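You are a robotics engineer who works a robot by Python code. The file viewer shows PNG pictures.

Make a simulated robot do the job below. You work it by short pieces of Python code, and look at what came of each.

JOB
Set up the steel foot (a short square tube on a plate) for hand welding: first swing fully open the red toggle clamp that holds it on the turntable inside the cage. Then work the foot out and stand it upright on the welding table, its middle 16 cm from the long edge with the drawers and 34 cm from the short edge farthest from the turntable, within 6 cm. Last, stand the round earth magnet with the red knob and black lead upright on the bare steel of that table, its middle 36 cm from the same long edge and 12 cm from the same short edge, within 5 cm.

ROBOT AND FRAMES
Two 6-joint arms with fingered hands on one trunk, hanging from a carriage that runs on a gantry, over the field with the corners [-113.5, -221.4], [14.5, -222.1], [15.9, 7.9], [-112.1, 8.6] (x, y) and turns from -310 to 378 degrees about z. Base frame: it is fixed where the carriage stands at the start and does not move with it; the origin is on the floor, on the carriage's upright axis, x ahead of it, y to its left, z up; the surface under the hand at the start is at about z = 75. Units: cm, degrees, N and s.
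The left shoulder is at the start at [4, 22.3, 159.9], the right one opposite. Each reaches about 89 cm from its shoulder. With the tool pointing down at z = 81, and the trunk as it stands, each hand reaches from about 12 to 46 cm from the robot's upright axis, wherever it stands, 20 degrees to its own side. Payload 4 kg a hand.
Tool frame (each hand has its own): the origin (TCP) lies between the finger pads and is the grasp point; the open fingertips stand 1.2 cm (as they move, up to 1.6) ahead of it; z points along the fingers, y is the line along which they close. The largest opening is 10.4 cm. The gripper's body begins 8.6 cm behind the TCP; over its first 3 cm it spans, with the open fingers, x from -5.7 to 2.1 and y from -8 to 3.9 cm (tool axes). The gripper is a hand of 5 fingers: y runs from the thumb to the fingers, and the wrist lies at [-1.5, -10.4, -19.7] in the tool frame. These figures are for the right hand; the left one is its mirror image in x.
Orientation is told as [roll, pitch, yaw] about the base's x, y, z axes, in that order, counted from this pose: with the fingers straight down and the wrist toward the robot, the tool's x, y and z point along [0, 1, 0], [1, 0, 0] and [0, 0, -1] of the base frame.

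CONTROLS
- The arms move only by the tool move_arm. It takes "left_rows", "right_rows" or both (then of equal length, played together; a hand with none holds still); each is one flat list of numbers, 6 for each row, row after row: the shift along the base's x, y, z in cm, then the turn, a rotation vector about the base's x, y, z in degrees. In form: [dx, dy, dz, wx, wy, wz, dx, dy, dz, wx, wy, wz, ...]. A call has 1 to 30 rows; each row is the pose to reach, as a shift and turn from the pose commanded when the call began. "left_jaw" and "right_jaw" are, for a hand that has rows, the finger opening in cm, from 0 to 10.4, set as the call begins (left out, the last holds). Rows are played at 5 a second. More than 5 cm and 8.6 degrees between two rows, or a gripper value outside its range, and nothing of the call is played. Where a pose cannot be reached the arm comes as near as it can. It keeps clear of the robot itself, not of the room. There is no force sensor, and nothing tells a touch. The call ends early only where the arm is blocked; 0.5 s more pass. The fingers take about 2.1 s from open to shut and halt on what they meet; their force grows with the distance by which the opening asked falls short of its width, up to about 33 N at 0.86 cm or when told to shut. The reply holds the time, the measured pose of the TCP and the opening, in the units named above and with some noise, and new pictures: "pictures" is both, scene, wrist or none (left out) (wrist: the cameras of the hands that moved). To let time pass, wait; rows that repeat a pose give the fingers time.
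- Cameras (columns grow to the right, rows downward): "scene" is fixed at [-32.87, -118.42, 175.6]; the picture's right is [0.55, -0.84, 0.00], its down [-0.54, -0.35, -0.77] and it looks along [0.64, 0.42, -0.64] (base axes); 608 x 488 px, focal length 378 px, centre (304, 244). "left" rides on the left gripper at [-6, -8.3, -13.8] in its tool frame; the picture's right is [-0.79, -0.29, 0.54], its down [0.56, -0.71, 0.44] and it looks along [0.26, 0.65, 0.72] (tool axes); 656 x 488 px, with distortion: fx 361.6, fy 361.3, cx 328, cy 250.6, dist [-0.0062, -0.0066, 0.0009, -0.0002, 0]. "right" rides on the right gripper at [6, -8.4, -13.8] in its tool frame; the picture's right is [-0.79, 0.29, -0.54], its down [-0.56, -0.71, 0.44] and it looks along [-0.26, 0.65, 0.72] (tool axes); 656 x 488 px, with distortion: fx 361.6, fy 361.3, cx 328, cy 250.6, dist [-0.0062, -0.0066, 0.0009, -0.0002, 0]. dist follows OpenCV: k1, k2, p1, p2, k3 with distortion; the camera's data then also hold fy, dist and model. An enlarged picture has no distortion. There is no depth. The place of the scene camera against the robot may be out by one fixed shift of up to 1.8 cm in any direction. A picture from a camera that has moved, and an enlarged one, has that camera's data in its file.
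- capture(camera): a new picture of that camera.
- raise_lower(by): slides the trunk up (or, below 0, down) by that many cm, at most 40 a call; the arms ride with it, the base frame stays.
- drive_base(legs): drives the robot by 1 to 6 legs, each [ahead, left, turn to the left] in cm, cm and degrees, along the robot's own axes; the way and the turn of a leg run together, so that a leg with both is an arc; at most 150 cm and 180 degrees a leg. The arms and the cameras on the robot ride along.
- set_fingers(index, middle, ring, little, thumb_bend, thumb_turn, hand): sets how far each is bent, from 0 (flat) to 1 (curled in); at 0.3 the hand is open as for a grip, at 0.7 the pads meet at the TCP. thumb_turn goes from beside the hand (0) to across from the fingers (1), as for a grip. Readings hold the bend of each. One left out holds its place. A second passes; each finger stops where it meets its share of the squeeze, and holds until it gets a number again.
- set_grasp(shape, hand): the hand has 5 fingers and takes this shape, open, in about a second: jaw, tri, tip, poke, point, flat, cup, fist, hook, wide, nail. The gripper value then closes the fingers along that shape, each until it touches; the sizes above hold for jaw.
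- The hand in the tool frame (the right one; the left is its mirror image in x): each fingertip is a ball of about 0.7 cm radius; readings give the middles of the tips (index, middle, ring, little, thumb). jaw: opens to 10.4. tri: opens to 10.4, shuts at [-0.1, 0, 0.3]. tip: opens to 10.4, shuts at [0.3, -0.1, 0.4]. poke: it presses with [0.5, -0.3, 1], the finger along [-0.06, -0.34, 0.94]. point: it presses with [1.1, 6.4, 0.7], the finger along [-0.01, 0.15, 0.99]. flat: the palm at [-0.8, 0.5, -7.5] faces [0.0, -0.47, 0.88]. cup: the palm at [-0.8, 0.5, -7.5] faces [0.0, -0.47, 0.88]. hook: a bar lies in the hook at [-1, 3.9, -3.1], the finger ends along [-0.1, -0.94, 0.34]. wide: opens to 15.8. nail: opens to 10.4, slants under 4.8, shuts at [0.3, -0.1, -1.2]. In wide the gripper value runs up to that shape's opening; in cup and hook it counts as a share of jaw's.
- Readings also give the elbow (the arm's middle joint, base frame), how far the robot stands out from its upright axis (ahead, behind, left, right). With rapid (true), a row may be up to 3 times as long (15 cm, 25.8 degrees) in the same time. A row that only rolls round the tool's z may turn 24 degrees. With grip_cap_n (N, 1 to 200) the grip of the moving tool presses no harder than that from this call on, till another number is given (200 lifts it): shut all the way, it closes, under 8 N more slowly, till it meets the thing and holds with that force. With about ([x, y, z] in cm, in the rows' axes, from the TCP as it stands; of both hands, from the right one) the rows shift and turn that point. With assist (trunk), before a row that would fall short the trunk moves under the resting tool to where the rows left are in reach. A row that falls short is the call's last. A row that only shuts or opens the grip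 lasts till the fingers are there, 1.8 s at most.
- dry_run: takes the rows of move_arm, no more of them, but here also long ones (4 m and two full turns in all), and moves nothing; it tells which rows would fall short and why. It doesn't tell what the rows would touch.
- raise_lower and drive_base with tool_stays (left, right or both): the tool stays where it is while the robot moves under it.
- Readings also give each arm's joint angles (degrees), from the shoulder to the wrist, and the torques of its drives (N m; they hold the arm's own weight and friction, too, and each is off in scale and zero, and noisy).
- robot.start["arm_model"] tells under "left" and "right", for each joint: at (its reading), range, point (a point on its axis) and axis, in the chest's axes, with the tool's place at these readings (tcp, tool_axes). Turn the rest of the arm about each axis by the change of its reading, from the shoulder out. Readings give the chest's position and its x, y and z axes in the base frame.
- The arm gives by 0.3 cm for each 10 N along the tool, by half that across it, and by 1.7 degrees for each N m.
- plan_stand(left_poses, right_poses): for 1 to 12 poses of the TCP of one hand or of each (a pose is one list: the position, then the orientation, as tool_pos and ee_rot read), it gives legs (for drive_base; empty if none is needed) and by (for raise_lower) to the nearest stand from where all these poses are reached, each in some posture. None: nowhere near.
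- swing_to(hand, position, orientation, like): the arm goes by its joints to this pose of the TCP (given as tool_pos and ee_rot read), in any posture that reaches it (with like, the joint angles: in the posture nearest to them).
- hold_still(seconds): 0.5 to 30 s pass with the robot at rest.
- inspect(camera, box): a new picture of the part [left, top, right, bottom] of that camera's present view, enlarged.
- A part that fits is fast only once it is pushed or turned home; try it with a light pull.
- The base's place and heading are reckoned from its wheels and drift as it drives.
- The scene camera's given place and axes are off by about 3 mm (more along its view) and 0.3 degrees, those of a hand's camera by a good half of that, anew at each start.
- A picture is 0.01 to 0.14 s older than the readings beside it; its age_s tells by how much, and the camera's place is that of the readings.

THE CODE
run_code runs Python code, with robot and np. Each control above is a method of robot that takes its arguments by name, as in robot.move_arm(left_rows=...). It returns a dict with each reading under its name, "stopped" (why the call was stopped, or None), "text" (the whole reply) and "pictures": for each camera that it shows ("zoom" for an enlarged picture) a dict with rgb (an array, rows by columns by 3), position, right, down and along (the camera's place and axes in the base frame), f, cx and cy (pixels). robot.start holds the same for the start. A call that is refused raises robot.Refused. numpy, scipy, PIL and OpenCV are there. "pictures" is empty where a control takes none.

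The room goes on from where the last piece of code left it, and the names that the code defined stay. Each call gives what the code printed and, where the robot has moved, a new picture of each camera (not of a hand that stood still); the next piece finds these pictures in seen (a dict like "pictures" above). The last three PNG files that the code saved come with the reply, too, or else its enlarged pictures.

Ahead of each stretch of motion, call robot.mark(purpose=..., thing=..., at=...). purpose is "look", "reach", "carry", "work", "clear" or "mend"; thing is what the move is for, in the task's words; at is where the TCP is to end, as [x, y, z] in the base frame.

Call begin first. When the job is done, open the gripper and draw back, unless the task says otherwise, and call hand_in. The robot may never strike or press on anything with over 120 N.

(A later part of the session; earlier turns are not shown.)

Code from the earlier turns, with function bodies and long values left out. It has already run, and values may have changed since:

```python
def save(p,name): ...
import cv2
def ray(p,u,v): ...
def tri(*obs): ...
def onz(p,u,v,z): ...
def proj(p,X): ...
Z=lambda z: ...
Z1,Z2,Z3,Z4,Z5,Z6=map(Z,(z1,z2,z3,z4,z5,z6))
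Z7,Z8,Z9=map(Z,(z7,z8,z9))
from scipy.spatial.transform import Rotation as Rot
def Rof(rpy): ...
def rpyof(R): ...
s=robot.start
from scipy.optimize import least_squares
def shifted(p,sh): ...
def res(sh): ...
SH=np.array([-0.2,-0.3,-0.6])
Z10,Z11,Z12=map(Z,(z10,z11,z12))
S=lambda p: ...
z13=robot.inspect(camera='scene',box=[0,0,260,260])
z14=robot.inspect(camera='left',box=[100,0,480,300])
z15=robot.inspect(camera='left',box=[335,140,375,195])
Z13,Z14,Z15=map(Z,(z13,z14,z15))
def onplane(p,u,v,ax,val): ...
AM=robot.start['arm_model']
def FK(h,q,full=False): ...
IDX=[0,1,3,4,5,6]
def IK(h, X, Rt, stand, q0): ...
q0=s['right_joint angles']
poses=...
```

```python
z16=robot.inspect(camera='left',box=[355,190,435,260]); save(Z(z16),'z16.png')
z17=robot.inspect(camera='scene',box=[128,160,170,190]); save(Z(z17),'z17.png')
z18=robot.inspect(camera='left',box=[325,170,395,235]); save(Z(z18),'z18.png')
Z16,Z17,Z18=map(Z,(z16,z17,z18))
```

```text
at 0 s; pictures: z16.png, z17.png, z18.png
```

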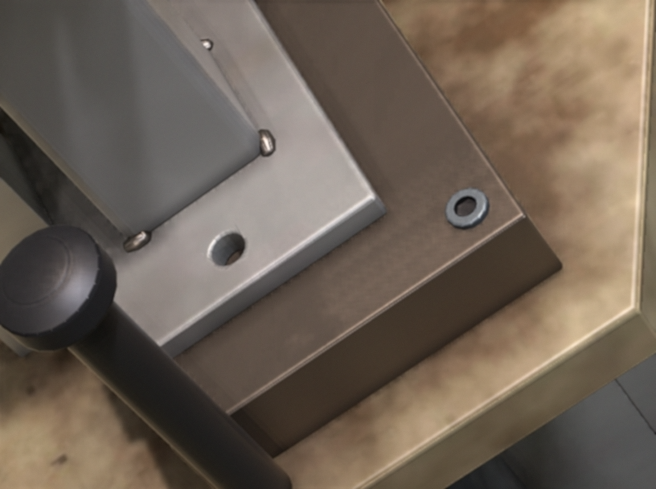

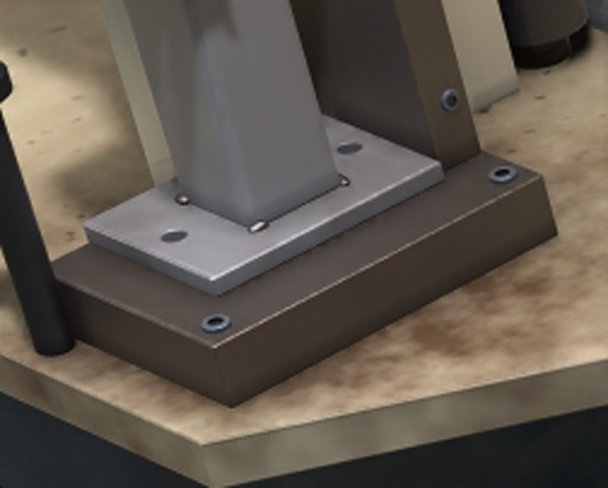

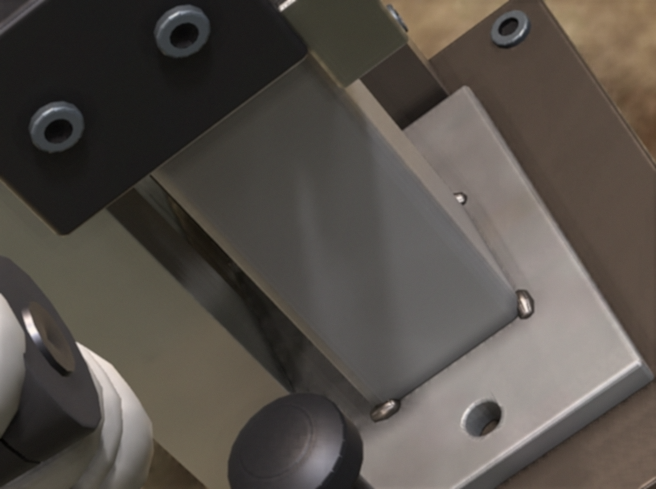

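```python
print('left fence',onz(S(Z13),0,445,0),onz(S(Z13),140,362,0))
sc=S(s['pictures']['scene'])
def jac(h,q):
    X,R,ps=FK(h,q,True);m=AM[h];J=[];Rr=np.eye(3)
    for i in range(7):
        a=np.array(m['axis'][i])
        if i==2: continue
        a=a/np.linalg.norm(a);aw=Rr@a
        J.append(np.r_[np.cross(aw,X-ps[i]),20*aw])
        Rr=Rr@Rot.from_rotvec(a*np.radians(q[i]-m['at'][i])).as_matrix()
    return X,R,np.array(J).T,ps
def rodr(a,t):
    K=np.array([[0,-a[2],a[1]],[a[2],0,-a[0]],[-a[1],a[0],0]]);return np.eye(3)+np.sin(t)*K+(1-np.cos(t))*K@K
_M={h:dict(p=np.array(AM[h]['point']),a=[np.array(a)/max(np.linalg.norm(a),1e-9) for a in AM[h]['axis']],at=np.array(AM[h]['at']),tcp=np.array(AM[h]['tcp']),R=np.array(AM[h]['tool_axes']).T,rg=np.array(AM[h]['range'])) for h in AM}
def fkj(h,q):
    m=_M[h];R=np.eye(3);t=np.zeros(3);ps=np.zeros((7,3));ax=np.zeros((7,3))
    for i in range(7):
        p=m['p'][i];ps[i]=R@p+t
        if i==2: continue
        ax[i]=R@m['a'][i];Ri=rodr(m['a'][i],np.radians(q[i]-m['at'][i]));t=t+R@(p-Ri@p);R=R@Ri
    X=R@m['tcp']+t
    J=np.vstack([np.cross(ax[IDX],X-ps[IDX]).T,20*ax[IDX].T])
    return X,R@m['R'],J,ps
def ik(h,X,Rt,stand,q0,it=25):
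    Rz=rodr([0,0,1],np.radians(stand[2]));c=np.array([stand[0],stand[1],stand[3]])
    Xc=Rz.T@(np.array(X)-c);Rc=Rz.T@Rt;q=np.array(q0,float)
    for k in range(it):
        x,R,J,ps=fkj(h,q);e=np.r_[Xc-x,20*cv2.Rodrigues(Rc@R.T)[0].ravel()]
        if np.linalg.norm(e)<.02: break
        d=np.linalg.solve(J.T@J+.5*np.eye(6),J.T@e);d*=min(1,.35/np.abs(d).max());q[IDX]+=np.degrees(d)
    rg=_M[h]['rg'][IDX];mar=np.minimum(q[IDX]-rg[:,0],rg[:,1]-q[IDX]).min()
    return q,np.linalg.norm(e),mar,np.linalg.svd(J,compute_uv=False)[-1],ps@Rz.T+c
def interp(poses,step=3,astep=8):
    out=[]
    for (X0,Ra),(X1,Rb) in zip(poses[:-1],poses[1:]):
        X0=np.array(X0,float);X1=np.array(X1,float);w=Rot.from_matrix(Rb@Ra.T).as_rotvec()
        n=max(1,int(np.ceil(max(np.linalg.norm(X1-X0)/step,np.degrees(np.linalg.norm(w))/astep))))
        for k in range(1,n+1): out.append((X0+(X1-X0)*k/n,Rot.from_rotvec(w*k/n).as_matrix()@Ra))
    return out
def allik(h,X,Rt,st):
    sols=[]
    sg=1 if h=='right' else -1
    for a,b,c in [(150,40,-150),(-30,-40,25),(20,35,80),(150,-30,-60),(-150,40,150),(-100,-30,100),(80,30,-40),(-90,40,160),(60,-30,0)]:
        q,e,mar,sv,ps=ik(h,X,Rt,st,[15,5,0,70,a*sg,b,c*sg],60)
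        q[4]=(q[4]+180)%360-180;q[6]=(q[6]+180)%360-180
        if e<.1 and not any(np.abs(q-x).max()<3 for x in sols): sols.append(q)
    return sols
for st in [(14,6,30,140),(14,6,45,140),(14,6,60,140),(14,6,45,128)]:
    print(st)
    for X,o in [([64.6,38.8,96.3],[30,0,0]),([64.6,36,95],[55,0,0]),([64.6,34.5,91.3],[80,0,0]),([66.9,42.4,85.7],[80,0,0]),([66.9,30,85.7],[80,0,0])]:
        print('  ',o,[x.round(0) for x in allik('right',X,Rof(o),st)])
```

```text
left fence [ 26.79 187.3    0.  ] [ 92.12 197.83   0.  ]
(14, 6, 30, 140)
   [30, 0, 0] [array([  15.,  -22.,    0.,   85.,  160.,   54., -138.]), array([ 15., -36.,   0.,  73., -41., -45.,  53.])]
   [55, 0, 0] [array([   6.,  -11.,    0.,   80., -160.,   28., -147.]), array([  6., -28.,   0.,  84.,  -2., -31.,  38.])]
   [80, 0, 0] [array([  8., -15.,   0.,  53., -49.,  23., 112.]), array([  5., -13.,   0.,  76.,  77., -19.,  -9.])]
   [80, 0, 0] []
   [80, 0, 0] [array([ 14., -10.,   0.,  36., -35.,  34., 102.]), array([ 11.,  -2.,   0.,  58., 117., -25., -41.])]
(14, 6, 45, 140)
   [30, 0, 0] [array([  10.,   -5.,    0.,   98.,  166.,   63., -125.]), array([ 11., -23.,   0.,  88., -34., -54.,  59.])]
   [55, 0, 0] [array([  -1.,    5.,    0.,   94., -171.,   31., -117.]), array([ -1., -15.,   0.,  94.,  -9., -31.,  60.])]
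   [80, 0, 0] [array([-4., -3.,  0., 88., 73., -8.,  8.]), array([ -1.,  -7.,   0.,  69., -27.,  15., 102.])]
   [80, 0, 0] [array([ 20.,   2.,   0.,  38., 161., -26., -78.]), array([21., -9.,  0., 30., -6., 30., 80.])]
   [80, 0, 0] [array([  0.,  11.,   0.,  66., 152., -19., -59.]), array([  1.,  -1.,   0.,  55., -17.,  26.,  97.])]
(14, 6, 60, 140)
   [30, 0, 0] [array([   3.,   16.,    0.,  108.,  173.,   70., -105.]), array([  3.,  -8.,   0., 101., -28., -62.,  71.])]
   [55, 0, 0] [array([-11.,  24.,   0., 107., 174.,  37., -79.]), array([-11.,   0.,   0., 101., -23., -30.,  93.])]
   [80, 0, 0] [array([-15.,  13.,   0.,  96., 101.,   9.,  -3.]), array([ -12.,   19.,    0.,   77., -149.,  -17., -106.])]
   [80, 0, 0] [array([   6.,   13.,    0.,   50., -170.,  -24.,  -92.]), array([ 6.,  0.,  0., 58., 22., 19., 64.])]
   [80, 0, 0] [array([ -11.,   22.,    0.,   65., -162.,  -26.,  -89.]), array([-12.,   8.,   0.,  74.,  23.,  20.,  71.])]
(14, 6, 45, 128)
   [30, 0, 0] [array([  17.,   -7.,    0.,  112.,  166.,   83., -130.]), array([ 18., -29.,   0., 101., -36., -71.,  49.])]
   [55, 0, 0] [array([   3.,    7.,    0.,  114., -173.,   54., -112.]), array([  3., -21.,   0., 113., -11., -53.,  54.])]
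   [80, 0, 0] [array([  -6.,    2.,    0.,   90., -104.,    8., -171.]), array([ -6., -11.,   0., 106.,  20., -21.,  53.])]
   [80, 0, 0] [array([  8., -11.,   0.,  68., -40.,   7., 112.]), array([  7., -12.,   0.,  82.,  27.,  -9.,  44.])]
   [80, 0, 0] [array([ -7.,   1.,   0.,  83., -50.,  10., 133.]), array([ -8.,  -1.,   0., 100.,  37., -12.,  46.])]
at 0 s; pictures: none, as the robot has not moved
```

```python
import time
PIV=np.array([64.5,39.45,90.8]);RL=5.5
def lev(th): return PIV+RL*np.array([0,-np.sin(np.radians(th)),np.cos(np.radians(th))])
def evalp(v,verbose=False):
    x,y,hd,z,z2,r0,r1,yw,pt,yf=v
    st=(x,y,hd,z)
    seq=[(lev(7)+[0,-6,6],Rof([r0,pt,yw]))]+[(lev(t),Rof([r0+(r1-r0)*(t-7)/123,pt*(1-(t-7)/200),yw])) for t in (7,38,70,100,130)]
    q=[10,-5,0,98,150,50,-125];worst=1e9;svm=1e9;qs=[]
    path=[(p,st) for p in [seq[0]]+interp(seq,6,15)]
    seq2=[seq[-1],(np.array([65.5,30,87]),Rof([(r1+82)/2,0,yf])),(np.array([66.9,34,85.7]),Rof([82,0,yf])),(np.array([66.9,42.4,85.7]),Rof([82,0,yf]))]
    pp=interp(seq2,4,8);n=len(pp)
    path+=[(p,(x,y,hd,z+(z2-z)*min(1,2*(i+1)/n))) for i,p in enumerate(pp)]
    for (X,Rt),st_ in path:
        q,e,mar,sv,ps=ik('right',X,Rt,st_,q,15)
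        if e>.3: return -100
        worst=min(worst,mar);svm=min(svm,sv);qs.append(q)
        if verbose: print(X.round(1),rpyof(Rt).round(0),q.round(0),round(mar),round(sv,1),ps[3].round(0))
    return min(worst,svm*4)
rng=np.random.default_rng(0);t0=time.time();out=[]
lo=np.array([-5,0,20,120,120,15,45,0,-15,0]);hi=np.array([14.5,7,65,155,150,45,90,25,15,12])
while time.time()-t0<40:
    v=lo+(hi-lo)*rng.random(10)
    if rng.random()<.5:v[4]=v[3]
    out.append((evalp(v),v))
out.sort(key=lambda a:-a[0]);print(len(out))
for a in out[:12]:print(round(a[0],1),a[1].round(0))
evalp(out[0][1],True)
```

```text
2848
-13.2 [ 12.   3.  58. 140. 140.  20.  67.   0.  -1.  10.]
-16.6 [ 13.   1.  62. 124. 141.  23.  51.   3. -11.   2.]
-17.1 [  9.   6.  59. 141. 139.  29.  78.   8. -12.   9.]
-19.6 [ 14.   3.  59. 135. 135.  21.  47.   4.   1.   5.]
-21.5 [  7.   2.  58. 137. 137.  21.  80.   4. -15.   6.]
-22.8 [ 14.   0.  62. 140. 131.  22.  65.   0.   9.   4.]
-23.0 [  9.   1.  63. 123. 123.  19.  65.   2. -11.   5.]
-23.2 [ 10.   2.  62. 136. 136.  28.  83.   5.  -5.  12.]
-25.3 [  5.   2.  62. 136. 136.  26.  63.   1.  -4.   3.]
-25.3 [  9.   2.  60. 138. 138.  17.  77.   2.   5.   3.]
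-27.2 [ 12.   3.  64. 125. 125.  22.  77.  12. -14.   1.]
-29.7 [ 12.   3.  59. 152. 136.  18.  61.   2.  10.  12.]
[ 64.5  32.8 102.3] [20. -1.  0.] [  10.   18.    0.  113.  174.   89. -115.] -10 8.4 [ 46.  -4. 109.]
[64.5 35.8 99.3] [20. -1.  0.] [  12.   13.    0.  106.  169.   83. -116.] -5 9.3 [ 44.  -1. 108.]
[64.5 38.8 96.3] [20. -1.  0.] [  14.    8.    0.   97.  165.   76. -116.] -1 9.9 [ 43.   2. 108.]
[64.5 36.1 95.1] [32. -1.  0.] [   5.   15.    0.  102.  174.   63. -106.] -10 9.5 [ 43.  -5. 108.]
[64.5 34.3 92.7] [44. -1.  0.] [ -3.  19.   0.  99. 177.  44. -95.] -13 8.0 [ 43. -10. 108.]
[64.5 34.  89.8] [55. -0.  0.] [ -5.  19.   0.  91. 175.  24. -86.] -11 5.0 [ 42. -11. 108.]
[64.5 35.2 87.3] [67. -0.  0.] [ -3.  16.   0.  80. 156.   7. -63.] 8 2.0 [ 41.  -9. 107.]
[65.  32.6 87.1] [71. -0.  5.] [ -5.  20.   0.  77. 158.  -3. -60.] 6 0.0 [ 43. -12. 108.]
[65.5 30.  87. ] [75.  0. 10.] [ -6.  24.   0.  74. 154. -12. -51.] 10 1.7 [ 44. -13. 109.]
[66.2 32.  86.4] [78.  0. 10.] [ -1.  22.   0.  64. 161. -21. -58.] 3 3.4 [ 45. -10. 108.]
[66.9 34.  85.7] [82.  0. 10.] [  6.  19.   0.  51. 164. -29. -62.] 0 4.4 [ 46.  -6. 108.]
[66.9 36.8 85.7] [82.  0. 10.] [ 11.  17.   0.  46. 162. -30. -63.] 2 4.0 [ 46.  -3. 109.]
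[66.9 39.6 85.7] [82.  0. 10.] [ 16.  15.   0.  39. 161. -31. -65.] 3 3.4 [ 47.  -0. 109.]
[66.9 42.4 85.7] [82.  0. 10.] [ 23.  13.   0.  28. 162. -35. -68.] 2 2.1 [ 48.   4. 111.]
at 0 s; pictures: none, as the robot has not moved
```

```python
def evalp(v,verbose=False):
    x,y,hd,z,z2,r0,r1,yw,pt,yf=v
    st=(x,y,hd,z)
    seq=[(lev(7)+[0,-6,6],Rof([r0,pt,yw]))]+[(lev(t),Rof([r0+(r1-r0)*(t-7)/123,pt*(1-(t-7)/200),yw])) for t in (7,38,70,100,130)]
    q=[10,-10,0,98,-30,-55,55];worst=1e9;svm=1e9;qs=[]
    path=[(p,st) for p in [seq[0]]+interp(seq,6,15)]
    seq2=[seq[-1],(np.array([65.5,30,87]),Rof([(r1+82)/2,0,yf])),(np.array([66.9,34,85.7]),Rof([82,0,yf])),(np.array([66.9,42.4,85.7]),Rof([82,0,yf]))]
    pp=interp(seq2,4,8);n=len(pp)
    path+=[(p,(x,y,hd,z+(z2-z)*min(1,2*(i+1)/n))) for i,p in enumerate(pp)]
    for (X,Rt),st_ in path:
        q,e,mar,sv,ps=ik('right',X,Rt,st_,q,15)
        if e>.3: return -100
        worst=min(worst,mar);svm=min(svm,sv);qs.append(q)
        if verbose: print(X.round(1),rpyof(Rt).round(0),q.round(0),round(mar),round(sv,1),ps[3].round(0))
    return min(worst,svm*4)
t0=time.time();out=[]
lo=np.array([0,-5,35,112,108,20,45,-5,-5,-5]);hi=np.array([14.5,7,80,150,140,45,90,5,5,5])
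while time.time()-t0<40:
    v=lo+(hi-lo)*rng.random(10)
    if rng.random()<.6:v[4]=v[3]
    out.append((evalp(v),v))
out.sort(key=lambda a:-a[0]);print(len(out))
for a in out[:15]:print(round(a[0],1),a[1].round(0))
evalp(out[0][1],True)
evalp([14,4,58,120,120,30,70,0,0,0],True)
```

```text
2484
23.5 [  3.   4.  57. 125. 110.  41.  59.  -4.  -2.  -0.]
18.2 [  7.  -2.  59. 130. 110.  27.  53.   1.  -3.   2.]
17.1 [ 10.   3.  58. 133. 111.  40.  46.  -1.  -0.   4.]
16.1 [  1.  -1.  56. 134. 110.  22.  55.   3.  -4.  -3.]
15.6 [  1.  -5.  50. 116. 111.  36.  60.   3.   2.   2.]
15.5 [  2.   7.  57. 123. 111.  40.  61.  -5.  -3.   1.]
15.3 [  3.   2.  54. 115. 115.  44.  82.  -3.  -1.   1.]
15.2 [  7.  -2.  61. 138. 111.  37.  52.   5.   2.   0.]
15.1 [  4.   3.  50. 112. 112.  44.  56.   4.  -2.   0.]
15.0 [  1.   6.  44. 137. 110.  45.  55.   1.  -5.   3.]
14.9 [  0.  -2.  54. 136. 108.  33.  50.  -2.   0.  -0.]
14.3 [  5.  -0.  60. 120. 110.  39.  66.  -0.   4.   2.]
14.2 [  2.   3.  48. 139. 111.  29.  46.  -3.  -0.   2.]
14.1 [  8.   0.  58. 115. 115.  41.  62.  -2.  -2.   1.]
14.0 [  5.   1.  61. 135. 113.  41.  46.   4.   2.   1.]
[ 64.5  32.8 102.3] [41. -2. -4.] [ 18.  12.   0. 118.  -7. -85.  74.] 26 8.0 [37.  2. 94.]
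[64.5 35.8 99.3] [41. -2. -4.] [ 18.   6.   0. 111. -12. -78.  72.] 29 9.2 [35.  5. 94.]
[64.5 38.8 96.3] [41. -2. -4.] [ 19.   2.   0. 103. -16. -71.  73.] 25 9.6 [33.  6. 94.]
[64.5 36.1 95.1] [45. -2. -4.] [ 13.   7.   0. 108. -11. -66.  77.] 30 9.4 [33.  2. 93.]
[64.5 34.3 92.7] [50. -1. -4.] [  6.  10.   0. 108.  -9. -57.  83.] 33 9.1 [33. -3. 92.]
[64.5 34.  89.8] [54. -1. -4.] [  3.  11.   0. 104. -10. -47.  88.] 34 8.2 [32. -4. 92.]
[64.5 35.2 87.3] [59. -1. -4.] [  2.   9.   0.  98. -12. -36.  92.] 32 6.6 [31. -4. 92.]
[65.  32.6 87.1] [64. -0. -2.] [ -2.  17.   0. 106.  -5. -36.  97.] 38 7.1 [33. -9. 88.]
[65.5 30.  87. ] [70.  0. -0.] [ -7.  26.   0. 111.  -2. -32. 108.] 33 6.9 [ 37. -14.  85.]
[66.2 32.  86.4] [76.  0. -0.] [ -3.  25.   0. 111.  -2. -31. 109.] 33 6.8 [ 37. -12.  81.]
[66.9 34.  85.7] [82.  0. -0.] [  1.  22.   0. 108.  -3. -26. 111.] 36 5.9 [37. -9. 78.]
[66.9 36.8 85.7] [82.  0. -0.] [  6.  18.   0. 105.  -1. -28. 104.] 39 6.2 [36. -5. 77.]
[66.9 39.6 85.7] [82.  0. -0.] [ 10.  13.   0. 101.  -1. -28. 100.] 36 6.1 [36. -2. 77.]
[66.9 42.4 85.7] [82.  0. -0.] [ 14.  10.   0.  97.  -2. -28.  97.] 33 5.9 [35.  1. 77.]
[ 64.5  32.8 102.3] [30.  0.  0.] [  28.  -11.    0.  127.  -30. -108.   48.] 7 6.9 [39. 15. 92.]
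[64.5 35.8 99.3] [30.  0.  0.] [  26.  -14.    0.  121.  -31. -100.   51.] 9 7.8 [37. 15. 91.]
[64.5 38.8 96.3] [30.  0.  0.] [ 24. -16.   0. 114. -32. -92.  54.] 7 8.6 [36. 14. 91.]
[64.5 36.1 95.1] [40.  0.  0.] [ 14. -12.   0. 124. -23. -85.  60.] 11 7.8 [35.  9. 88.]
[64.5 34.3 92.7] [50.  0.  0.] [  3.  -6.   0. 127. -15. -71.  70.] 17 7.8 [34.  2. 86.]
[64.5 34.  89.8] [60.  0.  0.] [ -6.  -3.   0. 124. -11. -52.  79.] 20 8.6 [33. -4. 85.]
[64.5 35.2 87.3] [70.  0.  0.] [ -9.  -2.   0. 116. -12. -33.  88.] 21 6.9 [33. -6. 86.]
[65.  32.6 87.1] [73.  0.  0.] [-14.   3.   0. 116. -13. -27.  96.] 26 5.8 [ 34. -10.  86.]
[65.5 30.  87. ] [76.  0.  0.] [-18.   8.   0. 115. -20. -20. 109.] 29 3.6 [ 35. -14.  87.]
[66.2 32.  86.4] [79.  0.  0.] [-15.   7.   0. 109. -24. -15. 114.] 30 2.1 [ 36. -12.  86.]
[66.9 34.  85.7] [82.  0.  0.] [-12.  10.   0.  98. -54.  -7. 149.] 23 0.2 [ 38. -11.  86.]
[66.9 36.8 85.7] [82.  0.  0.] [ -7.   3.   0.  98. -34. -10. 122.] 26 0.7 [36. -7. 86.]
[66.9 39.6 85.7] [82.  0.  0.] [ -3.  -0.   0.  96. -31. -10. 116.] 23 1.0 [36. -3. 85.]
[66.9 42.4 85.7] [82.  0.  0.] [  1.  -2.   0.  91. -34. -10. 117.] 21 0.8 [36. -1. 86.]
at 0 s; pictures: none, as the robot has not moved
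```

```python
def evalp(v,verbose=False):
    x,y,hd,z,z2,r0,r1,yw,pt,yf,ym=v
    st=(x,y,hd,z)
    seq=[(lev(7)+[0,-6,6],Rof([r0,pt,yw]))]+[(lev(t),Rof([r0+(r1-r0)*(t-7)/123,pt*(1-(t-7)/200),yw])) for t in (7,38,70,100,130)]
    q=[10,-10,0,98,-30,-55,55];worst=1e9;svm=1e9;qs=[]
    path=[(p,st) for p in [seq[0]]+interp(seq,6,15)]
    seq2=[seq[-1],(np.array([65.5,30,87]),Rof([(r1+82)/2,0,ym])),(np.array([66.9,34,85.7]),Rof([82,0,yf])),(np.array([66.9,42.4,85.7]),Rof([82,0,yf]))]
    pp=interp(seq2,4,6);n=len(pp)
    path+=[(p,(x,y,hd,z+(z2-z)*min(1,2*(i+1)/n))) for i,p in enumerate(pp)]
    for (X,Rt),st_ in path:
        q,e,mar,sv,ps=ik('right',X,Rt,st_,q,15)
        if e>.3 or ps[3][2]<88: return -100
        worst=min(worst,mar);svm=min(svm,sv);qs.append(q)
        if verbose: print(X.round(1),rpyof(Rt).round(0),q.round(0),round(mar),round(sv,1),ps[3].round(0))
    return min(worst,svm*4)
t0=time.time();out=[]
lo=np.array([-10,-5,20,115,115,20,45,-8,-8,-5,-15]);hi=np.array([14.5,7,100,150,145,50,90,12,8,12,25])
while time.time()-t0<25:
    v=lo+(hi-lo)*rng.random(11)
    if rng.random()<.6:v[4]=v[3]
    out.append((evalp(v),v))
out.sort(key=lambda a:-a[0])
while time.time()-t0<55:
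    b=out[rng.integers(15)][1];v=np.clip(b+(hi-lo)*.08*rng.standard_normal(11),lo,hi)
    if b[3]==b[4]:v[4]=v[3]
    out.append((evalp(v),v));out.sort(key=lambda a:-a[0])
for a in out[:8]:print(round(a[0],1),a[1].round(0))
evalp(out[0][1],True)
for st in [(14,6,60,144),(14,6,75,144),(14,6,90,140),(14,6,90,130),(14,6,30,125),(5,7,35,125)]:
    print(st)
    for X,o in [([64.6,38.8,96.3],[35,0,0]),([64.6,34.5,91.3],[60,0,0]),([66.9,42.4,85.7],[82,0,0]),([66.9,32,85.7],[82,0,0])]:
        print('  ',o,[(x.round(0),round(np.linalg.svd(fkj('right',x)[2],compute_uv=False)[-1],1)) for x in allik('right',X,Rof(o),st)])
```

```text
16.2 [  4.   7.  43. 121. 121.  44.  45.  12.   0.  11.  17.]
16.1 [  2.   7.  39. 120. 120.  50.  45.  12.   1.  11.  21.]
16.0 [  4.   7.  43. 121. 121.  47.  45.  12.  -0.  10.  12.]
15.9 [  5.   6.  43. 121. 121.  50.  47.  12.  -1.  12.  18.]
15.9 [  5.   7.  42. 122. 122.  50.  45.  12.  -0.  12.  15.]
15.9 [  4.   7.  43. 121. 121.  50.  49.  12.  -1.  11.  12.]
15.8 [  3.   7.  43. 121. 121.  50.  45.  11.  -2.  10.  17.]
15.8 [  4.   7.  42. 121. 121.  50.  48.  11.  -0.  12.  14.]
[ 64.5  32.8 102.3] [44.  0. 12.] [ 31.   2.   0. 114.  12. -90.  52.] 25 8.5 [38.  6. 93.]
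[64.5 35.8 99.3] [44.  0. 12.] [ 30.  -3.   0. 108.   7. -84.  49.] 20 9.4 [36.  8. 93.]
[64.5 38.8 96.3] [44.  0. 12.] [ 30.  -6.   0. 101.   4. -77.  48.] 17 10.0 [34.  9. 93.]
[64.5 36.1 95.1] [44.  0. 12.] [ 26.  -3.   0. 105.   7. -77.  48.] 20 9.7 [34.  6. 91.]
[64.5 34.3 92.7] [44.  0. 12.] [ 22.  -0.   0. 106.  10. -74.  49.] 23 9.6 [34.  4. 90.]
[64.5 34.  89.8] [45.  0. 12.] [ 19.   0.   0. 104.  11. -69.  48.] 23 9.7 [33.  3. 89.]
[64.5 35.2 87.3] [45.  0. 12.] [ 19.  -1.   0. 100.  10. -64.  47.] 22 9.8 [32.  3. 89.]
[64.8 33.9 87.2] [50.  0. 13.] [ 16.   3.   0. 102.  18. -61.  48.] 26 9.4 [33.  0. 89.]
[65.  32.6 87.1] [54.  0. 15.] [ 14.   8.   0. 103.  27. -57.  48.] 31 8.8 [33. -3. 88.]
[65.2 31.3 87.1] [59.  0. 16.] [ 11.  12.   0. 103.  36. -52.  48.] 35 8.0 [34. -6. 88.]
[65.5 30.  87. ] [64.  0. 17.] [  9.  17.   0. 102.  45. -46.  46.] 40 7.1 [35. -9. 89.]
[65.8 31.  86.7] [68. -0. 16.] [  9.  16.   0. 100.  48. -42.  45.] 39 6.4 [35. -8. 89.]
[66.2 32.  86.4] [73. -0. 14.] [ 10.  14.   0.  97.  51. -37.  43.] 37 5.7 [34. -7. 88.]
[66.6 33.  86. ] [77. -0. 13.] [ 10.  13.   0.  94.  56. -32.  40.] 36 4.9 [34. -6. 88.]
[66.9 34.  85.7] [82.  0. 11.] [ 11.  12.   0.  90.  63. -28.  35.] 35 4.1 [34. -6. 88.]
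[66.9 36.8 85.7] [82.  0. 11.] [ 14.   9.   0.  87.  60. -28.  34.] 32 4.2 [34. -3. 89.]
[66.9 39.6 85.7] [82.  0. 11.] [ 18.   5.   0.  83.  58. -28.  33.] 28 4.2 [34. -0. 89.]
[66.9 42.4 85.7] [82.  0. 11.] [ 21.   3.   0.  78.  57. -27.  31.] 26 4.0 [35.  2. 90.]
(14, 6, 60, 144)
   [35, 0, 0] [(array([  -1.,   15.,    0.,  103.,  172.,   58., -100.]), np.float64(9.2)), (array([ -0.,  -6.,   0.,  95., -28., -50.,  79.]), np.float64(7.6))]
   [60, 0, 0] [(array([-12.,  20.,   0.,  93., 161.,  18., -68.]), np.float64(4.1)), (array([-12.,  11.,   0.,  76., -91.,  -8., 177.]), np.float64(1.1))]
   [82, 0, 0] [(array([  19.,   11.,    0.,   21., -176.,  -43.,  -87.]), np.float64(1.9)), (array([17., -0.,  0., 27., 11., 40., 77.]), np.float64(2.1))]
   [82, 0, 0] [(array([  -1.,   17.,    0.,   46., -171.,  -37.,  -84.]), np.float64(5.4)), (array([-2.,  5.,  0., 51., 12., 34., 81.]), np.float64(4.2))]
(14, 6, 75, 144)
   [35, 0, 0] [(array([-14.,  37.,   0., 111., 175.,  63., -71.]), np.float64(9.1)), (array([-14.,  12.,   0., 105., -25., -55., 102.]), np.float64(8.1))]
   [60, 0, 0] [(array([-27.,  31.,   0., 103., 138.,  32., -28.]), np.float64(5.7)), (array([ -25.,   22.,    0.,   82.,  -85.,  -22., -169.]), np.float64(3.0))]
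   [82, 0, 0] [(array([-1., 10.,  0., 54., 41., 33., 62.]), np.float64(2.9)), (array([   2.,   19.,    0.,   37., -152.,  -41.,  -94.]), np.float64(4.5))]
   [82, 0, 0] [(array([-16.,  14.,   0.,  65.,  43.,  36.,  65.]), np.float64(3.5)), (array([ -14.,   24.,    0.,   48., -146.,  -44.,  -92.]), np.float64(5.5))]
(14, 6, 90, 140)
   [35, 0, 0] [(array([ -40.,   74.,    0.,  122., -178.,   72.,  -22.]), np.float64(5.1)), (array([-39.,  41.,   0., 118., -20., -66., 140.]), np.float64(5.7))]
   [60, 0, 0] [(array([-48.,  48.,   0., 115., 135.,  55.,   0.]), np.float64(7.6)), (array([ -46.,   34.,    0.,   95.,  -71.,  -41., -161.]), np.float64(5.3))]
   [82, 0, 0] [(array([-23.,  24.,   0.,  81.,  84.,  39.,  38.]), np.float64(4.1)), (array([ -20.,   27.,    0.,   56., -119.,  -44., -108.]), np.float64(5.6))]
   [82, 0, 0] [(array([-36.,  24.,   0.,  85.,  77.,  46.,  48.]), np.float64(4.7)), (array([ -34.,   29.,    0.,   61., -118.,  -52., -103.]), np.float64(6.4))]
(14, 6, 90, 130)
   [35, 0, 0] []
   [60, 0, 0] [(array([-65.,  86.,   0., 132., 150.,  84.,  23.]), np.float64(3.1)), (array([ -63.,   56.,    0.,  116.,  -53.,  -61., -161.]), np.float64(4.0))]
   [82, 0, 0] [(array([-35.,  40.,   0., 106., 113.,  49.,  19.]), np.float64(6.2)), (array([ -33.,   35.,    0.,   82.,  -93.,  -43., -131.]), np.float64(5.9))]
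   [82, 0, 0] [(array([-52.,  41.,   0., 111., 103.,  57.,  33.]), np.float64(6.4)), (array([ -49.,   38.,    0.,   86.,  -96.,  -53., -120.]), np.float64(7.1))]
(14, 6, 30, 125)
   [35, 0, 0] [(array([  19.,  -27.,    0.,  103.,  162.,   73., -143.]), np.float64(8.7)), (array([ 20., -45.,   0.,  92., -38., -62.,  40.]), np.float64(8.4))]
   [60, 0, 0] [(array([   5.,  -11.,    0.,  100., -163.,   44., -139.]), np.float64(7.2)), (array([  5., -34.,   0., 104.,  -1., -48.,  35.]), np.float64(8.8))]
   [82, 0, 0] [(array([ 15., -21.,   0.,  56., -65.,  15., 127.]), np.float64(2.6)), (array([ 13., -24.,   0.,  77.,  44., -19.,  17.]), np.float64(3.5))]
   [82, 0, 0] [(array([  4., -10.,   0.,  72., -82.,  21., 153.]), np.float64(3.1)), (array([  2., -16.,   0.,  94.,  47., -27.,  23.]), np.float64(4.8))]
(5, 7, 35, 125)
   [35, 0, 0] [(array([  30.,   -6.,    0.,   93.,  176.,   74., -133.]), np.float64(10.0)), (array([ 31., -24.,   0.,  87., -23., -69.,  48.]), np.float64(9.8))]
   [60, 0, 0] [(array([  15.,    6.,    0.,   90., -154.,   41., -130.]), np.float64(6.1)), (array([ 15., -14.,   0.,  97.,   6., -47.,  51.]), np.float64(8.7))]
   [82, 0, 0] [(array([ 25., -10.,   0.,  46., -51.,  16., 124.]), np.float64(2.9)), (array([ 23., -10.,   0.,  68.,  53., -16.,  22.]), np.float64(2.7))]
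   [82, 0, 0] [(array([ 13.,   0.,   0.,  63., -66.,  19., 149.]), np.float64(3.3)), (array([ 11.,  -1.,   0.,  85.,  54., -22.,  30.]), np.float64(3.6))]
at 0 s; pictures: none, as the robot has not moved
```

```python
ST=(4,6.5,43,124)
Xp=np.array([65.0,30.5,102.5]);Rp=Rof([38,0,6])
qp,e,mar,sv,ps=ik('right',Xp,Rp,ST,[30,0,0,110,10,-85,50]);print(qp,e,mar,sv,ps[3])
x,R=FK('right',qp);Xs=x+[0.07,0.06,159.9];print(Xs,rpyof(R))
qa=np.array(s['right_joint angles'])
for t in np.linspace(0,1,11):
    x,R,J,ps=fkj('right',qa+(qp-qa)*t);c=np.array([0,0,159.9])
    tips=[x+R@np.array(k)+c for k in ([0,7,0],[0,-7,0],[6,-8.4,-13.8])]
    print(round(t,1),(x+c).round(0),'wrist',(ps[5]+c).round(0),[k.round(0) for k in tips])
print(evalp([4,6.5,43,124,124,35,75,6,0,10,14],True))
```

```text
[ 27.96  -0.36   0.   113.36   1.43 -90.36  50.86] 0.0013833733672531162 22.64308648047819 8.553294719884963 [35.75  5.91 95.03]
[ 61.05 -23.99 138.4 ] [ 38.   0. -37.]
0.0 [ 62.   5. 104.] wrist [ 52.   3. 123.] [array([ 69.,   5., 104.]), array([ 55.,   5., 104.]), array([ 54.,  11., 117.])]
0.1 [ 71.   1. 110.] wrist [ 53.   0. 124.] [array([ 77.,  -0., 113.]), array([ 64.,   2., 107.]), array([ 58.,   8., 120.])]
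0.2 [ 76.  -1. 118.] wrist [ 55.  -3. 126.] [array([ 81.,  -3., 123.]), array([ 71.,   0., 114.]), array([ 61.,   4., 125.])]
0.3 [ 78.  -2. 126.] wrist [ 56.  -7. 128.] [array([ 82.,  -4., 132.]), array([ 74.,  -0., 121.]), array([ 61.,   1., 129.])]
0.4 [ 77.  -2. 132.] wrist [ 57. -11. 130.] [array([ 81.,  -3., 138.]), array([ 74.,  -1., 126.]), array([ 60.,  -2., 133.])]
0.5 [ 75.  -2. 136.] wrist [ 57. -15. 133.] [array([ 79.,  -3., 142.]), array([ 71.,  -2., 130.]), array([ 58.,  -6., 136.])]
0.6 [ 72.  -3. 137.] wrist [ 56. -19. 137.] [array([ 77.,  -3., 142.]), array([ 68.,  -4., 131.]), array([ 56.,  -9., 139.])]
0.7 [ 70.  -6. 137.] wrist [ 55. -22. 141.] [array([ 75.,  -6., 141.]), array([ 64.,  -7., 132.]), array([ 55., -13., 143.])]
0.8 [ 67. -11. 136.] wrist [ 52. -25. 145.] [array([ 74., -11., 139.]), array([ 61., -11., 134.]), array([ 54., -16., 146.])]
0.9 [ 65. -17. 137.] wrist [ 49. -27. 149.] [array([ 71., -19., 138.]), array([ 58., -16., 136.]), array([ 53., -18., 150.])]
1.0 [ 61. -24. 138.] wrist [ 45. -28. 153.] [array([ 67., -28., 138.]), array([ 55., -20., 138.]), array([ 52., -22., 153.])]
[ 64.5  32.8 102.3] [35.  0.  6.] [ 31.  -6.   0. 109.  -5. -91.  47.] 17 9.1 [34.  9. 96.]
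[64.5 35.8 99.3] [35.  0.  6.] [ 30.  -9.   0. 102.  -9. -83.  47.] 14 9.8 [33. 10. 96.]
[64.5 38.8 96.3] [35.  0.  6.] [ 30. -12.   0.  95. -11. -76.  48.] 11 10.2 [31. 11. 96.]
[64.5 36.1 95.1] [45.  0.  6.] [ 22.  -6.   0. 103.   0. -70.  52.] 17 9.8 [31.  6. 93.]
[64.5 34.3 92.7] [55.  0.  6.] [ 14.  -0.   0. 105.  11. -57.  56.] 23 9.3 [30.  1. 91.]
[64.5 34.  89.8] [65.  0.  6.] [ 10.   3.   0. 101.  21. -42.  56.] 26 7.8 [30. -2. 91.]
[64.5 35.2 87.3] [75.  0.  6.] [  9.   3.   0.  94.  35. -28.  49.] 26 5.4 [29. -3. 91.]
[65.  32.6 87.1] [77.  0. 10.] [  7.  10.   0.  95.  50. -29.  42.] 33 4.8 [32. -7. 91.]
[65.5 30.  87. ] [78. -0. 14.] [  6.  17.   0.  94.  67. -29.  33.] 40 4.2 [ 34. -10.  92.]
[66.2 32.  86.4] [80. -0. 12.] [  9.  14.   0.  90.  68. -27.  31.] 37 3.9 [34. -8. 91.]
[66.9 34.  85.7] [82.  0. 10.] [ 11.  12.   0.  85.  69. -24.  27.] 35 3.4 [34. -6. 92.]
[66.9 36.8 85.7] [82.  0. 10.] [ 15.   8.   0.  81.  67. -24.  26.] 31 3.5 [34. -3. 92.]
[66.9 39.6 85.7] [82.  0. 10.] [ 18.   5.   0.  77.  66. -24.  24.] 28 3.4 [34. -0. 92.]
[66.9 42.4 85.7] [82.  0. 10.] [ 22.   3.   0.  72.  65. -23.  22.] 26 3.2 [35.  2. 93.]
11.041328316076235
at 0 s; pictures: none, as the robot has not moved
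```

```python
def vline(a,b):
    A=[];B=[]
    for p,u,v in (a,b):
        o,d=ray(p,u,v);n=np.array([-d[1],d[0]]);A.append(n);B.append(n@o[:2])
    return np.linalg.solve(np.array(A),np.array(B))
print(vline((Z8,490,75),(S(Z7),462,130)),vline((Z8,440,145),(S(Z7),480,260)))
print('partition edge',vline((Z8,343,112),(Z9,88,217)))
for Xp in ([65.0,30.5,102.5],[62,28,101],[60,26,100]):
  qp,e,mar,sv,ps=ik('right',Xp,Rp,ST,[30,0,0,110,10,-85,50]);mx=0;dev=0
  xa=FK('right',qa)[0];xb=FK('right',qp)[0];u=(xb-xa)/np.linalg.norm(xb-xa)
  for t in np.linspace(0,1,21):
    x,R,J,ps=fkj('right',qa+(qp-qa)*t);mx=max(mx,(x+R@[0,7.4,1])[0]);dev=max(dev,np.linalg.norm(np.cross(x-xa,u)))
  print(Xp,qp,mar,mx,dev)
```

```text
[91.76 10.65] [91.6  10.66]
partition edge [90.58 19.23]
[65.0, 30.5, 102.5] [ 27.96  -0.36   0.   113.36   1.43 -90.36  50.86] 22.64308648047819 82.98307693556778 20.58257657643905
[62, 28, 101] [ 21.48  -1.02   0.   121.08   0.87 -91.6   50.51] 21.98206147139134 82.20607725620415 21.368873855430092
[60, 26, 100] [ 16.7   -0.85   0.   126.35   1.06 -92.09  50.55] 17.646463082469893 81.71398373693944 21.73037864613802
at 0 s; pictures: none, as the robot has not moved
```

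```python
Xp=np.array([65.0,30.5,102.5])
qp,e,mar,sv,ps=ik('right',Xp,Rp,ST,[30,0,0,110,10,-85,50])
x,R=FK('right',qp);Xs=x+[0.07,0.06,159.9]
def show(r,h='right'):
    print('stopped',r['stopped'],'t',r['time'])
    for k in (h+'_tool_pos',h+'_ee_rot',h+'_opening',h+'_joint angles',h+'_joint torques',h+'_bend',h+'_fingertips',h+'_elbow','robot x, y, heading','chest position','stands out'):
        if k in r: print(' ',k,r[k])
robot.mark(purpose='reach',thing='red toggle clamp',at=[64.6,38.8,96.2])
r=robot.set_grasp(shape='tri',hand='right')
try:
    r=robot.swing_to(hand='right',position=Xs.round(2).tolist(),orientation=rpyof(R).round(1).tolist(),like=qp.round(1).tolist())
    show(r)
except robot.Refused as ex: print('refused',ex)
```

```text
stopped None t 5.1
  right_tool_pos [61.0, -23.98, 138.46]
  right_ee_rot [38.2, 0.2, -37.1]
  right_opening 10.4
  right_joint angles [28.1, -0.4, 0.0, 113.3, 1.5, -90.5, 51.1]
  right_joint torques [15.3, -0.05, -0.2, 5.47, -0.57, 0.7, 0.08]
  right_bend [0.3, 0.3, 0.95, 0.96, 0.3, 0.98]
  right_fingertips [[1.07, 5.79, 0.19], [-1.04, 5.88, 0.4], [-2.58, -0.75, -5.52], [-4.17, -1.04, -6.19], [0.01, -5.99, 0.19]]
  right_elbow [22.75, -22.32, 130.73]
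  robot x, y, heading [0.29, 0.2, 0.1]
  chest position [-0.02, -0.07, 159.79]
  stands out [67.5, 14.2, 53.5, 33.6]
at 5 s; pictures: scene, right
```

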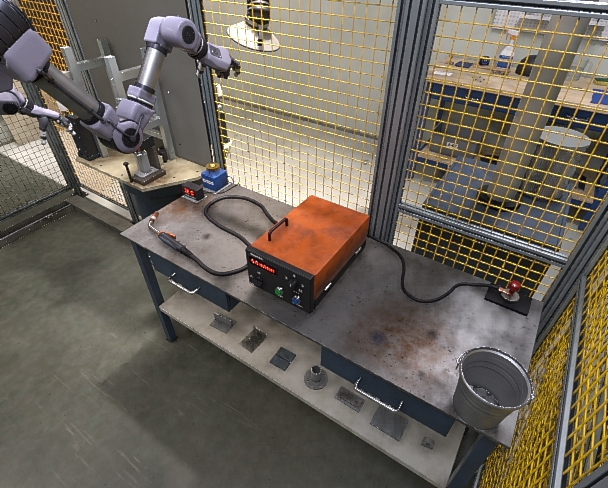

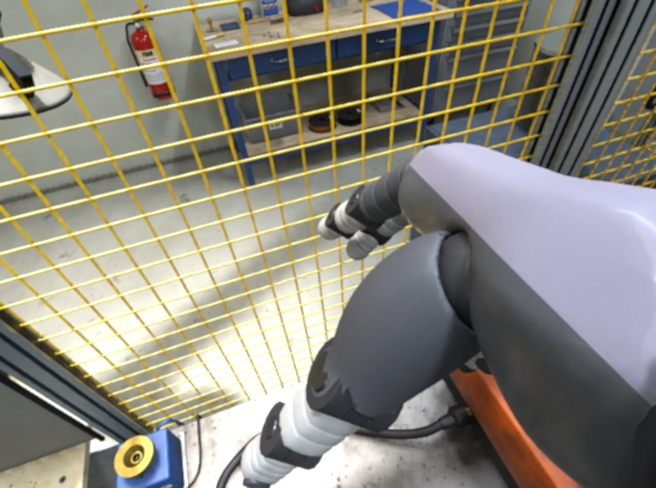

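```python
r=robot.drive_base(legs=[[6.0,4.5,43]]);show(r)
print(r['left_tool_pos'])
c=robot.capture(camera='right');C1=c['pictures']['right'];save(C1,'c1.png')
```

```text
stopped None t 7.6
  right_tool_pos [65.09, 29.79, 138.34]
  right_ee_rot [38.0, 0.3, 5.5]
  right_opening 10.4
  right_joint angles [28.2, -0.3, 0.0, 113.2, 1.6, -90.5, 50.9]
  right_joint torques [14.26, -0.01, -0.23, 5.95, -0.55, 0.82, 0.14]
  right_bend [0.3, 0.3, 0.95, 0.96, 0.3, 0.98]
  right_fingertips [[1.07, 5.79, 0.19], [-1.04, 5.88, 0.4], [-2.58, -0.75, -5.52], [-4.17, -1.04, -6.19], [0.01, -5.99, 0.19]]
  right_elbow [35.85, 5.48, 130.91]
  robot x, y, heading [3.85, 6.26, 42.3]
  chest position [3.87, 6.4, 159.77]
  stands out [67.5, 14.2, 53.5, 33.6]
[0.3, 60.81, 109.54]
at 8 s; pictures: scene, right, left, c1.png
```

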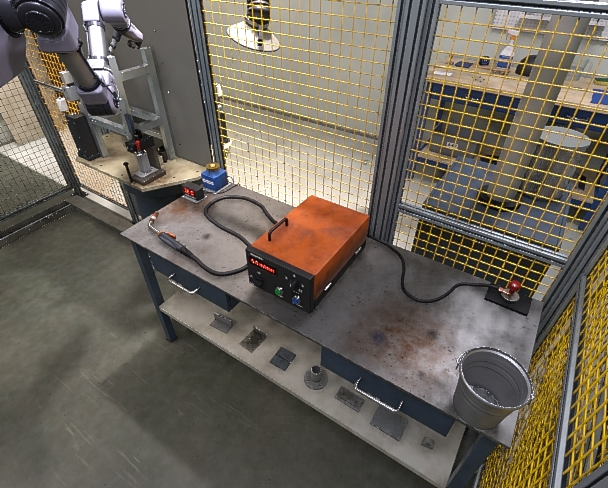

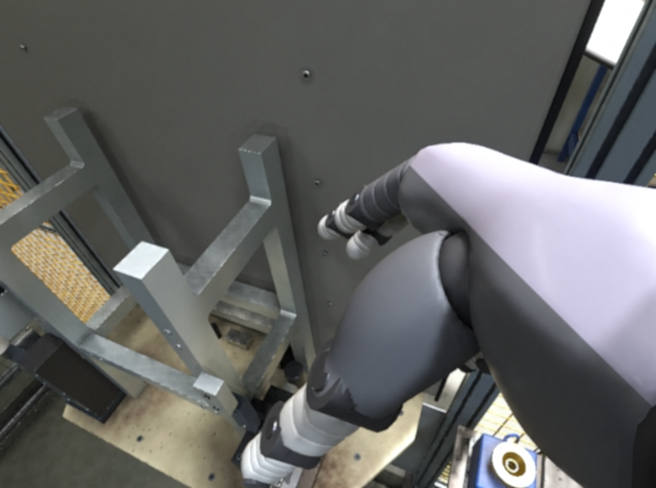

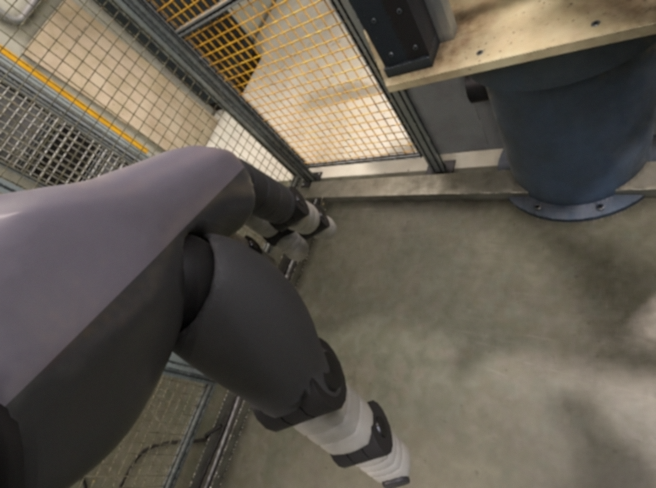

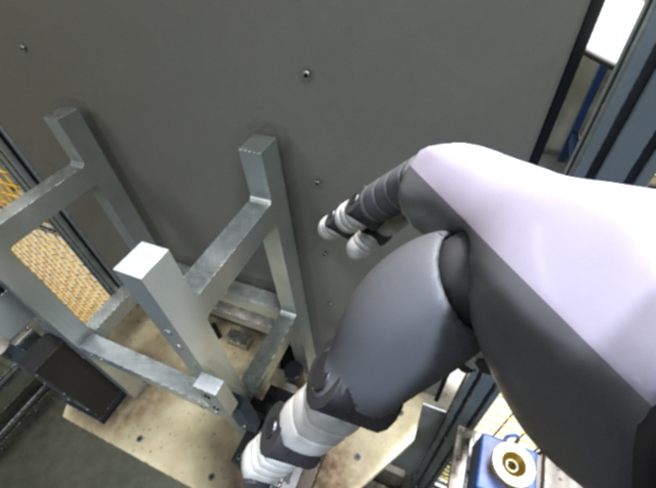

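```python
X,e=tri((C1,141,260),(S(Z13),205,106));print(X,e)
if X[1]>45:
    r=robot.raise_lower(by=-35.8);show(r)
    C2=robot.capture(camera='right')['pictures']['right']
    print(proj(C2,[64.6,38.8,96]),proj(C2,[66.9,40.5,85]))
```

```text
[ 68.82  47.13 132.55] [0.04, 0.04]
stopped None t 12.6
  right_tool_pos [65.17, 29.68, 102.68]
  right_ee_rot [38.0, 0.3, 5.6]
  right_opening 10.4
  right_joint angles [28.2, -0.2, 0.0, 113.3, 1.7, -90.7, 50.9]
  right_joint torques [14.66, -0.25, -0.19, 4.93, -0.69, 0.82, 0.04]
  right_bend [0.3, 0.3, 0.95, 0.96, 0.3, 0.98]
  right_fingertips [[1.07, 5.79, 0.19], [-1.04, 5.88, 0.4], [-2.58, -0.75, -5.52], [-4.17, -1.04, -6.19], [0.01, -5.99, 0.19]]
  right_elbow [35.59, 5.3, 95.27]
  robot x, y, heading [3.85, 6.27, 42.3]
  chest position [3.85, 6.24, 124.0]
  stands out [67.5, 14.3, 53.6, 33.6]
[200.4 346. ] [237.3 377.3]
at 13 s; pictures: scene, right, left
```

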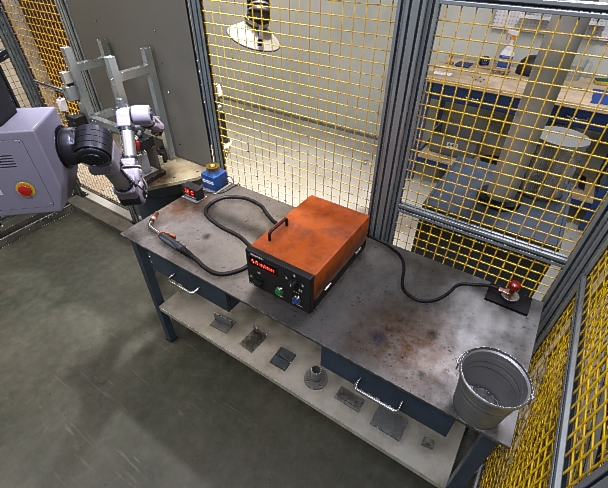

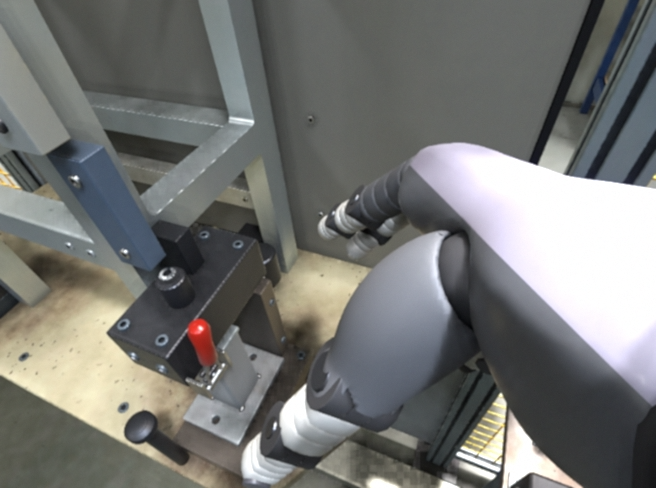

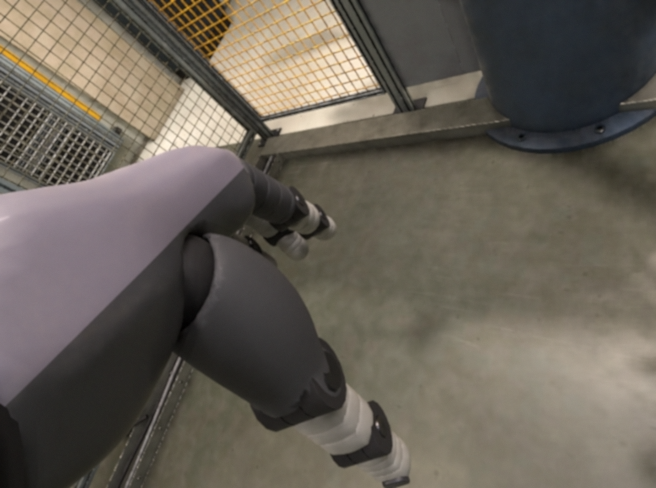

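```python
def zoom(cam,box,name):
    p=robot.inspect(camera=cam,box=box)['pictures']['zoom'];save(p,name);return p
Z20=zoom('right',[165,310,255,405],'z20.png')
Z21=zoom('right',[100,210,320,470],'z21.png')
Z22=zoom('right',[182,355,238,400],'z22.png')
```

```text
at 13 s; pictures: z20.png, z21.png, z22.png
```

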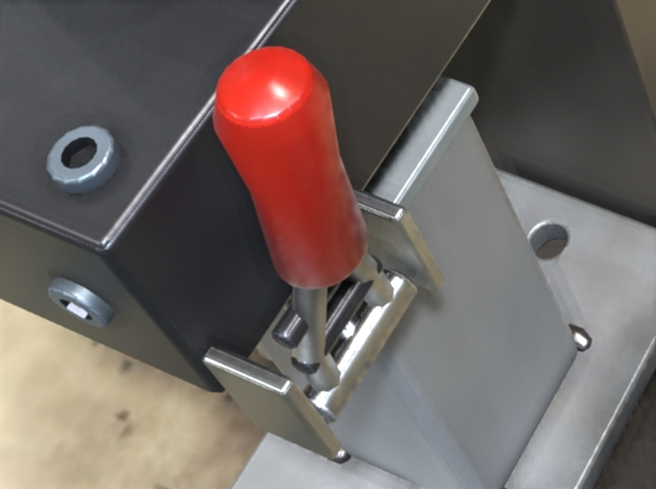

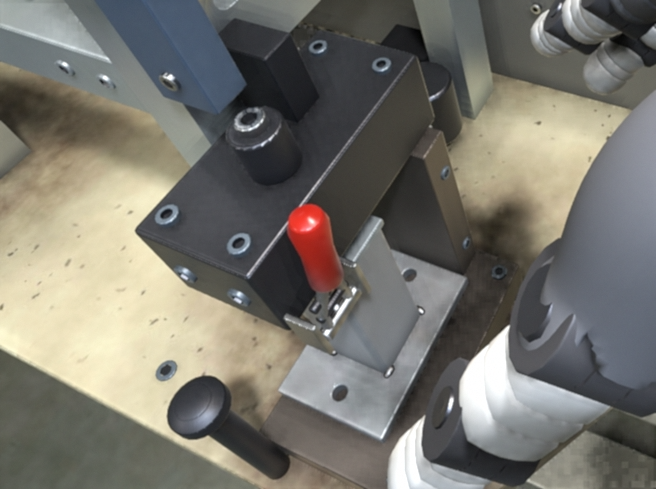

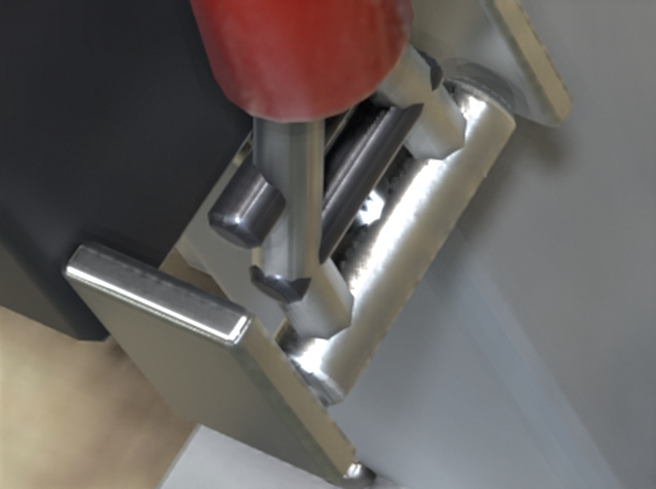

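```python
pts2={
'lever top':((Z20,264,84),(Z5,261,82)),
'lever red bottom':((Z20,321,255),(Z5,318,178)),
'cyl top':((Z21,248,118),(Z5,120,95)),
'block top corner near':((Z20,105,246),(Z15,188,143)),
'block top left':((Z21,135,230),(Z5,127,294)),
'block top right':((Z21,415,53),(Z5,165,9)),
'block bot near':((Z20,216,391),(Z15,349,330)),
'screw a':((Z20,80,153),(Z15,105,132)),
'screw b':((Z21,166,213),(Z5,137,254)),
'screw c':((Z21,381,64),(Z5,148,36)),
'cheek top out':((Z22,235,341),(Z15,392,219)),
'cheek top in':((Z22,64,271),(Z15,314,279)),
'cheek bot out':((Z22,340,482),(Z15,467,314)),
'plate corner near':((Z21,381,436),(Z16,378,196)),
'plate corner left':((Z21,279,389),(Z16,161,344)),
'plate corner far':((Z21,467,278),(Z18,468,87)),
'plate hole':((Z21,339,392),(Z16,226,247)),
'tack near':((Z21,389,372),(Z16,266,142)),
'tack left':((Z21,333,352),(Z16,138,240)),
'tack right':((Z21,420,311),(Z16,207,44)),
'post top':((Z21,196,403),(Z16,52,280)),
'base screw far':((Z21,499,271),(Z18,509,27)),
}
P2={}
for k,o in pts2.items():
    P2[k],e=tri(*o);print(k,P2[k],e)
xc=P2['cheek top out'][0]
print('pin ends',onplane(Z22,312,375,0,xc+.35),onplane(Z22,482,105,0,xc+2.85))
for y in (40.2,40.4,40.6): print('cap',onplane(Z20,476,91,1,y),onplane(Z20,474,110,1,y))
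for y in (38.7,38.9): print('far cheek',onplane(Z20,402,210,1,y),onplane(Z20,443,283,1,y))
```

```text
lever top [65.2  38.92 96.99] [0.3, 0.3]
lever red bottom [64.81 39.27 92.96] [0.2, 0.2]
cyl top [67.44 42.68 98.41] [0.28, 0.28]
block top corner near [63.15 40.66 95.27] [0.24, 0.24]
block top left [63.11 46.04 95.36] [0.23, 0.23]
block top right [74.93 40.53 95.44] [0.32, 0.32]
block bot near [63.06 40.65 90.79] [0.29, 0.29]
screw a [63.98 41.55 95.71] [0.25, 0.25]
screw b [64.01 45.12 95.7 ] [0.26, 0.26]
screw c [73.54 41.44 95.81] [0.27, 0.27]
cheek top out [63.18 39.11 91.86] [0.25, 0.25]
cheek top in [63.16 40.53 91.87] [0.24, 0.24]
cheek bot out [63.17 39.11 89.46] [0.24, 0.24]
plate corner near [62.81 39.42 78.69] [0.35, 0.35]
plate corner left [62.51 45.42 79.43] [0.63, 0.63]
plate corner far [72.45 39.29 78.78] [0.28, 0.28]
plate hole [63.86 42.8  78.96] [0.26, 0.26]
tack near [65.8  40.78 78.94] [0.25, 0.25]
tack left [65.61 44.48 78.91] [0.21, 0.21]
tack right [69.43 40.79 79.1 ] [0.33, 0.33]
post top [59.82 45.26 86.02] [0.34, 0.34]
base screw far [73.79 37.79 78.28] [0.28, 0.28]
pin ends [63.53 39.25 90.91] [66.03 39.89 89.71]
cap [69.12 40.2  90.5 ] [68.93 40.2  90.2 ]
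cap [69.28 40.4  90.14] [69.08 40.4  89.84]
cap [69.44 40.6  89.78] [69.24 40.6  89.47]
far cheek [65.89 38.7  93.1 ] [65.9  38.7  90.76]
far cheek [66.02 38.9  92.74] [66.03 38.9  90.36]
at 13 s; pictures: none, as the robot has not moved
```

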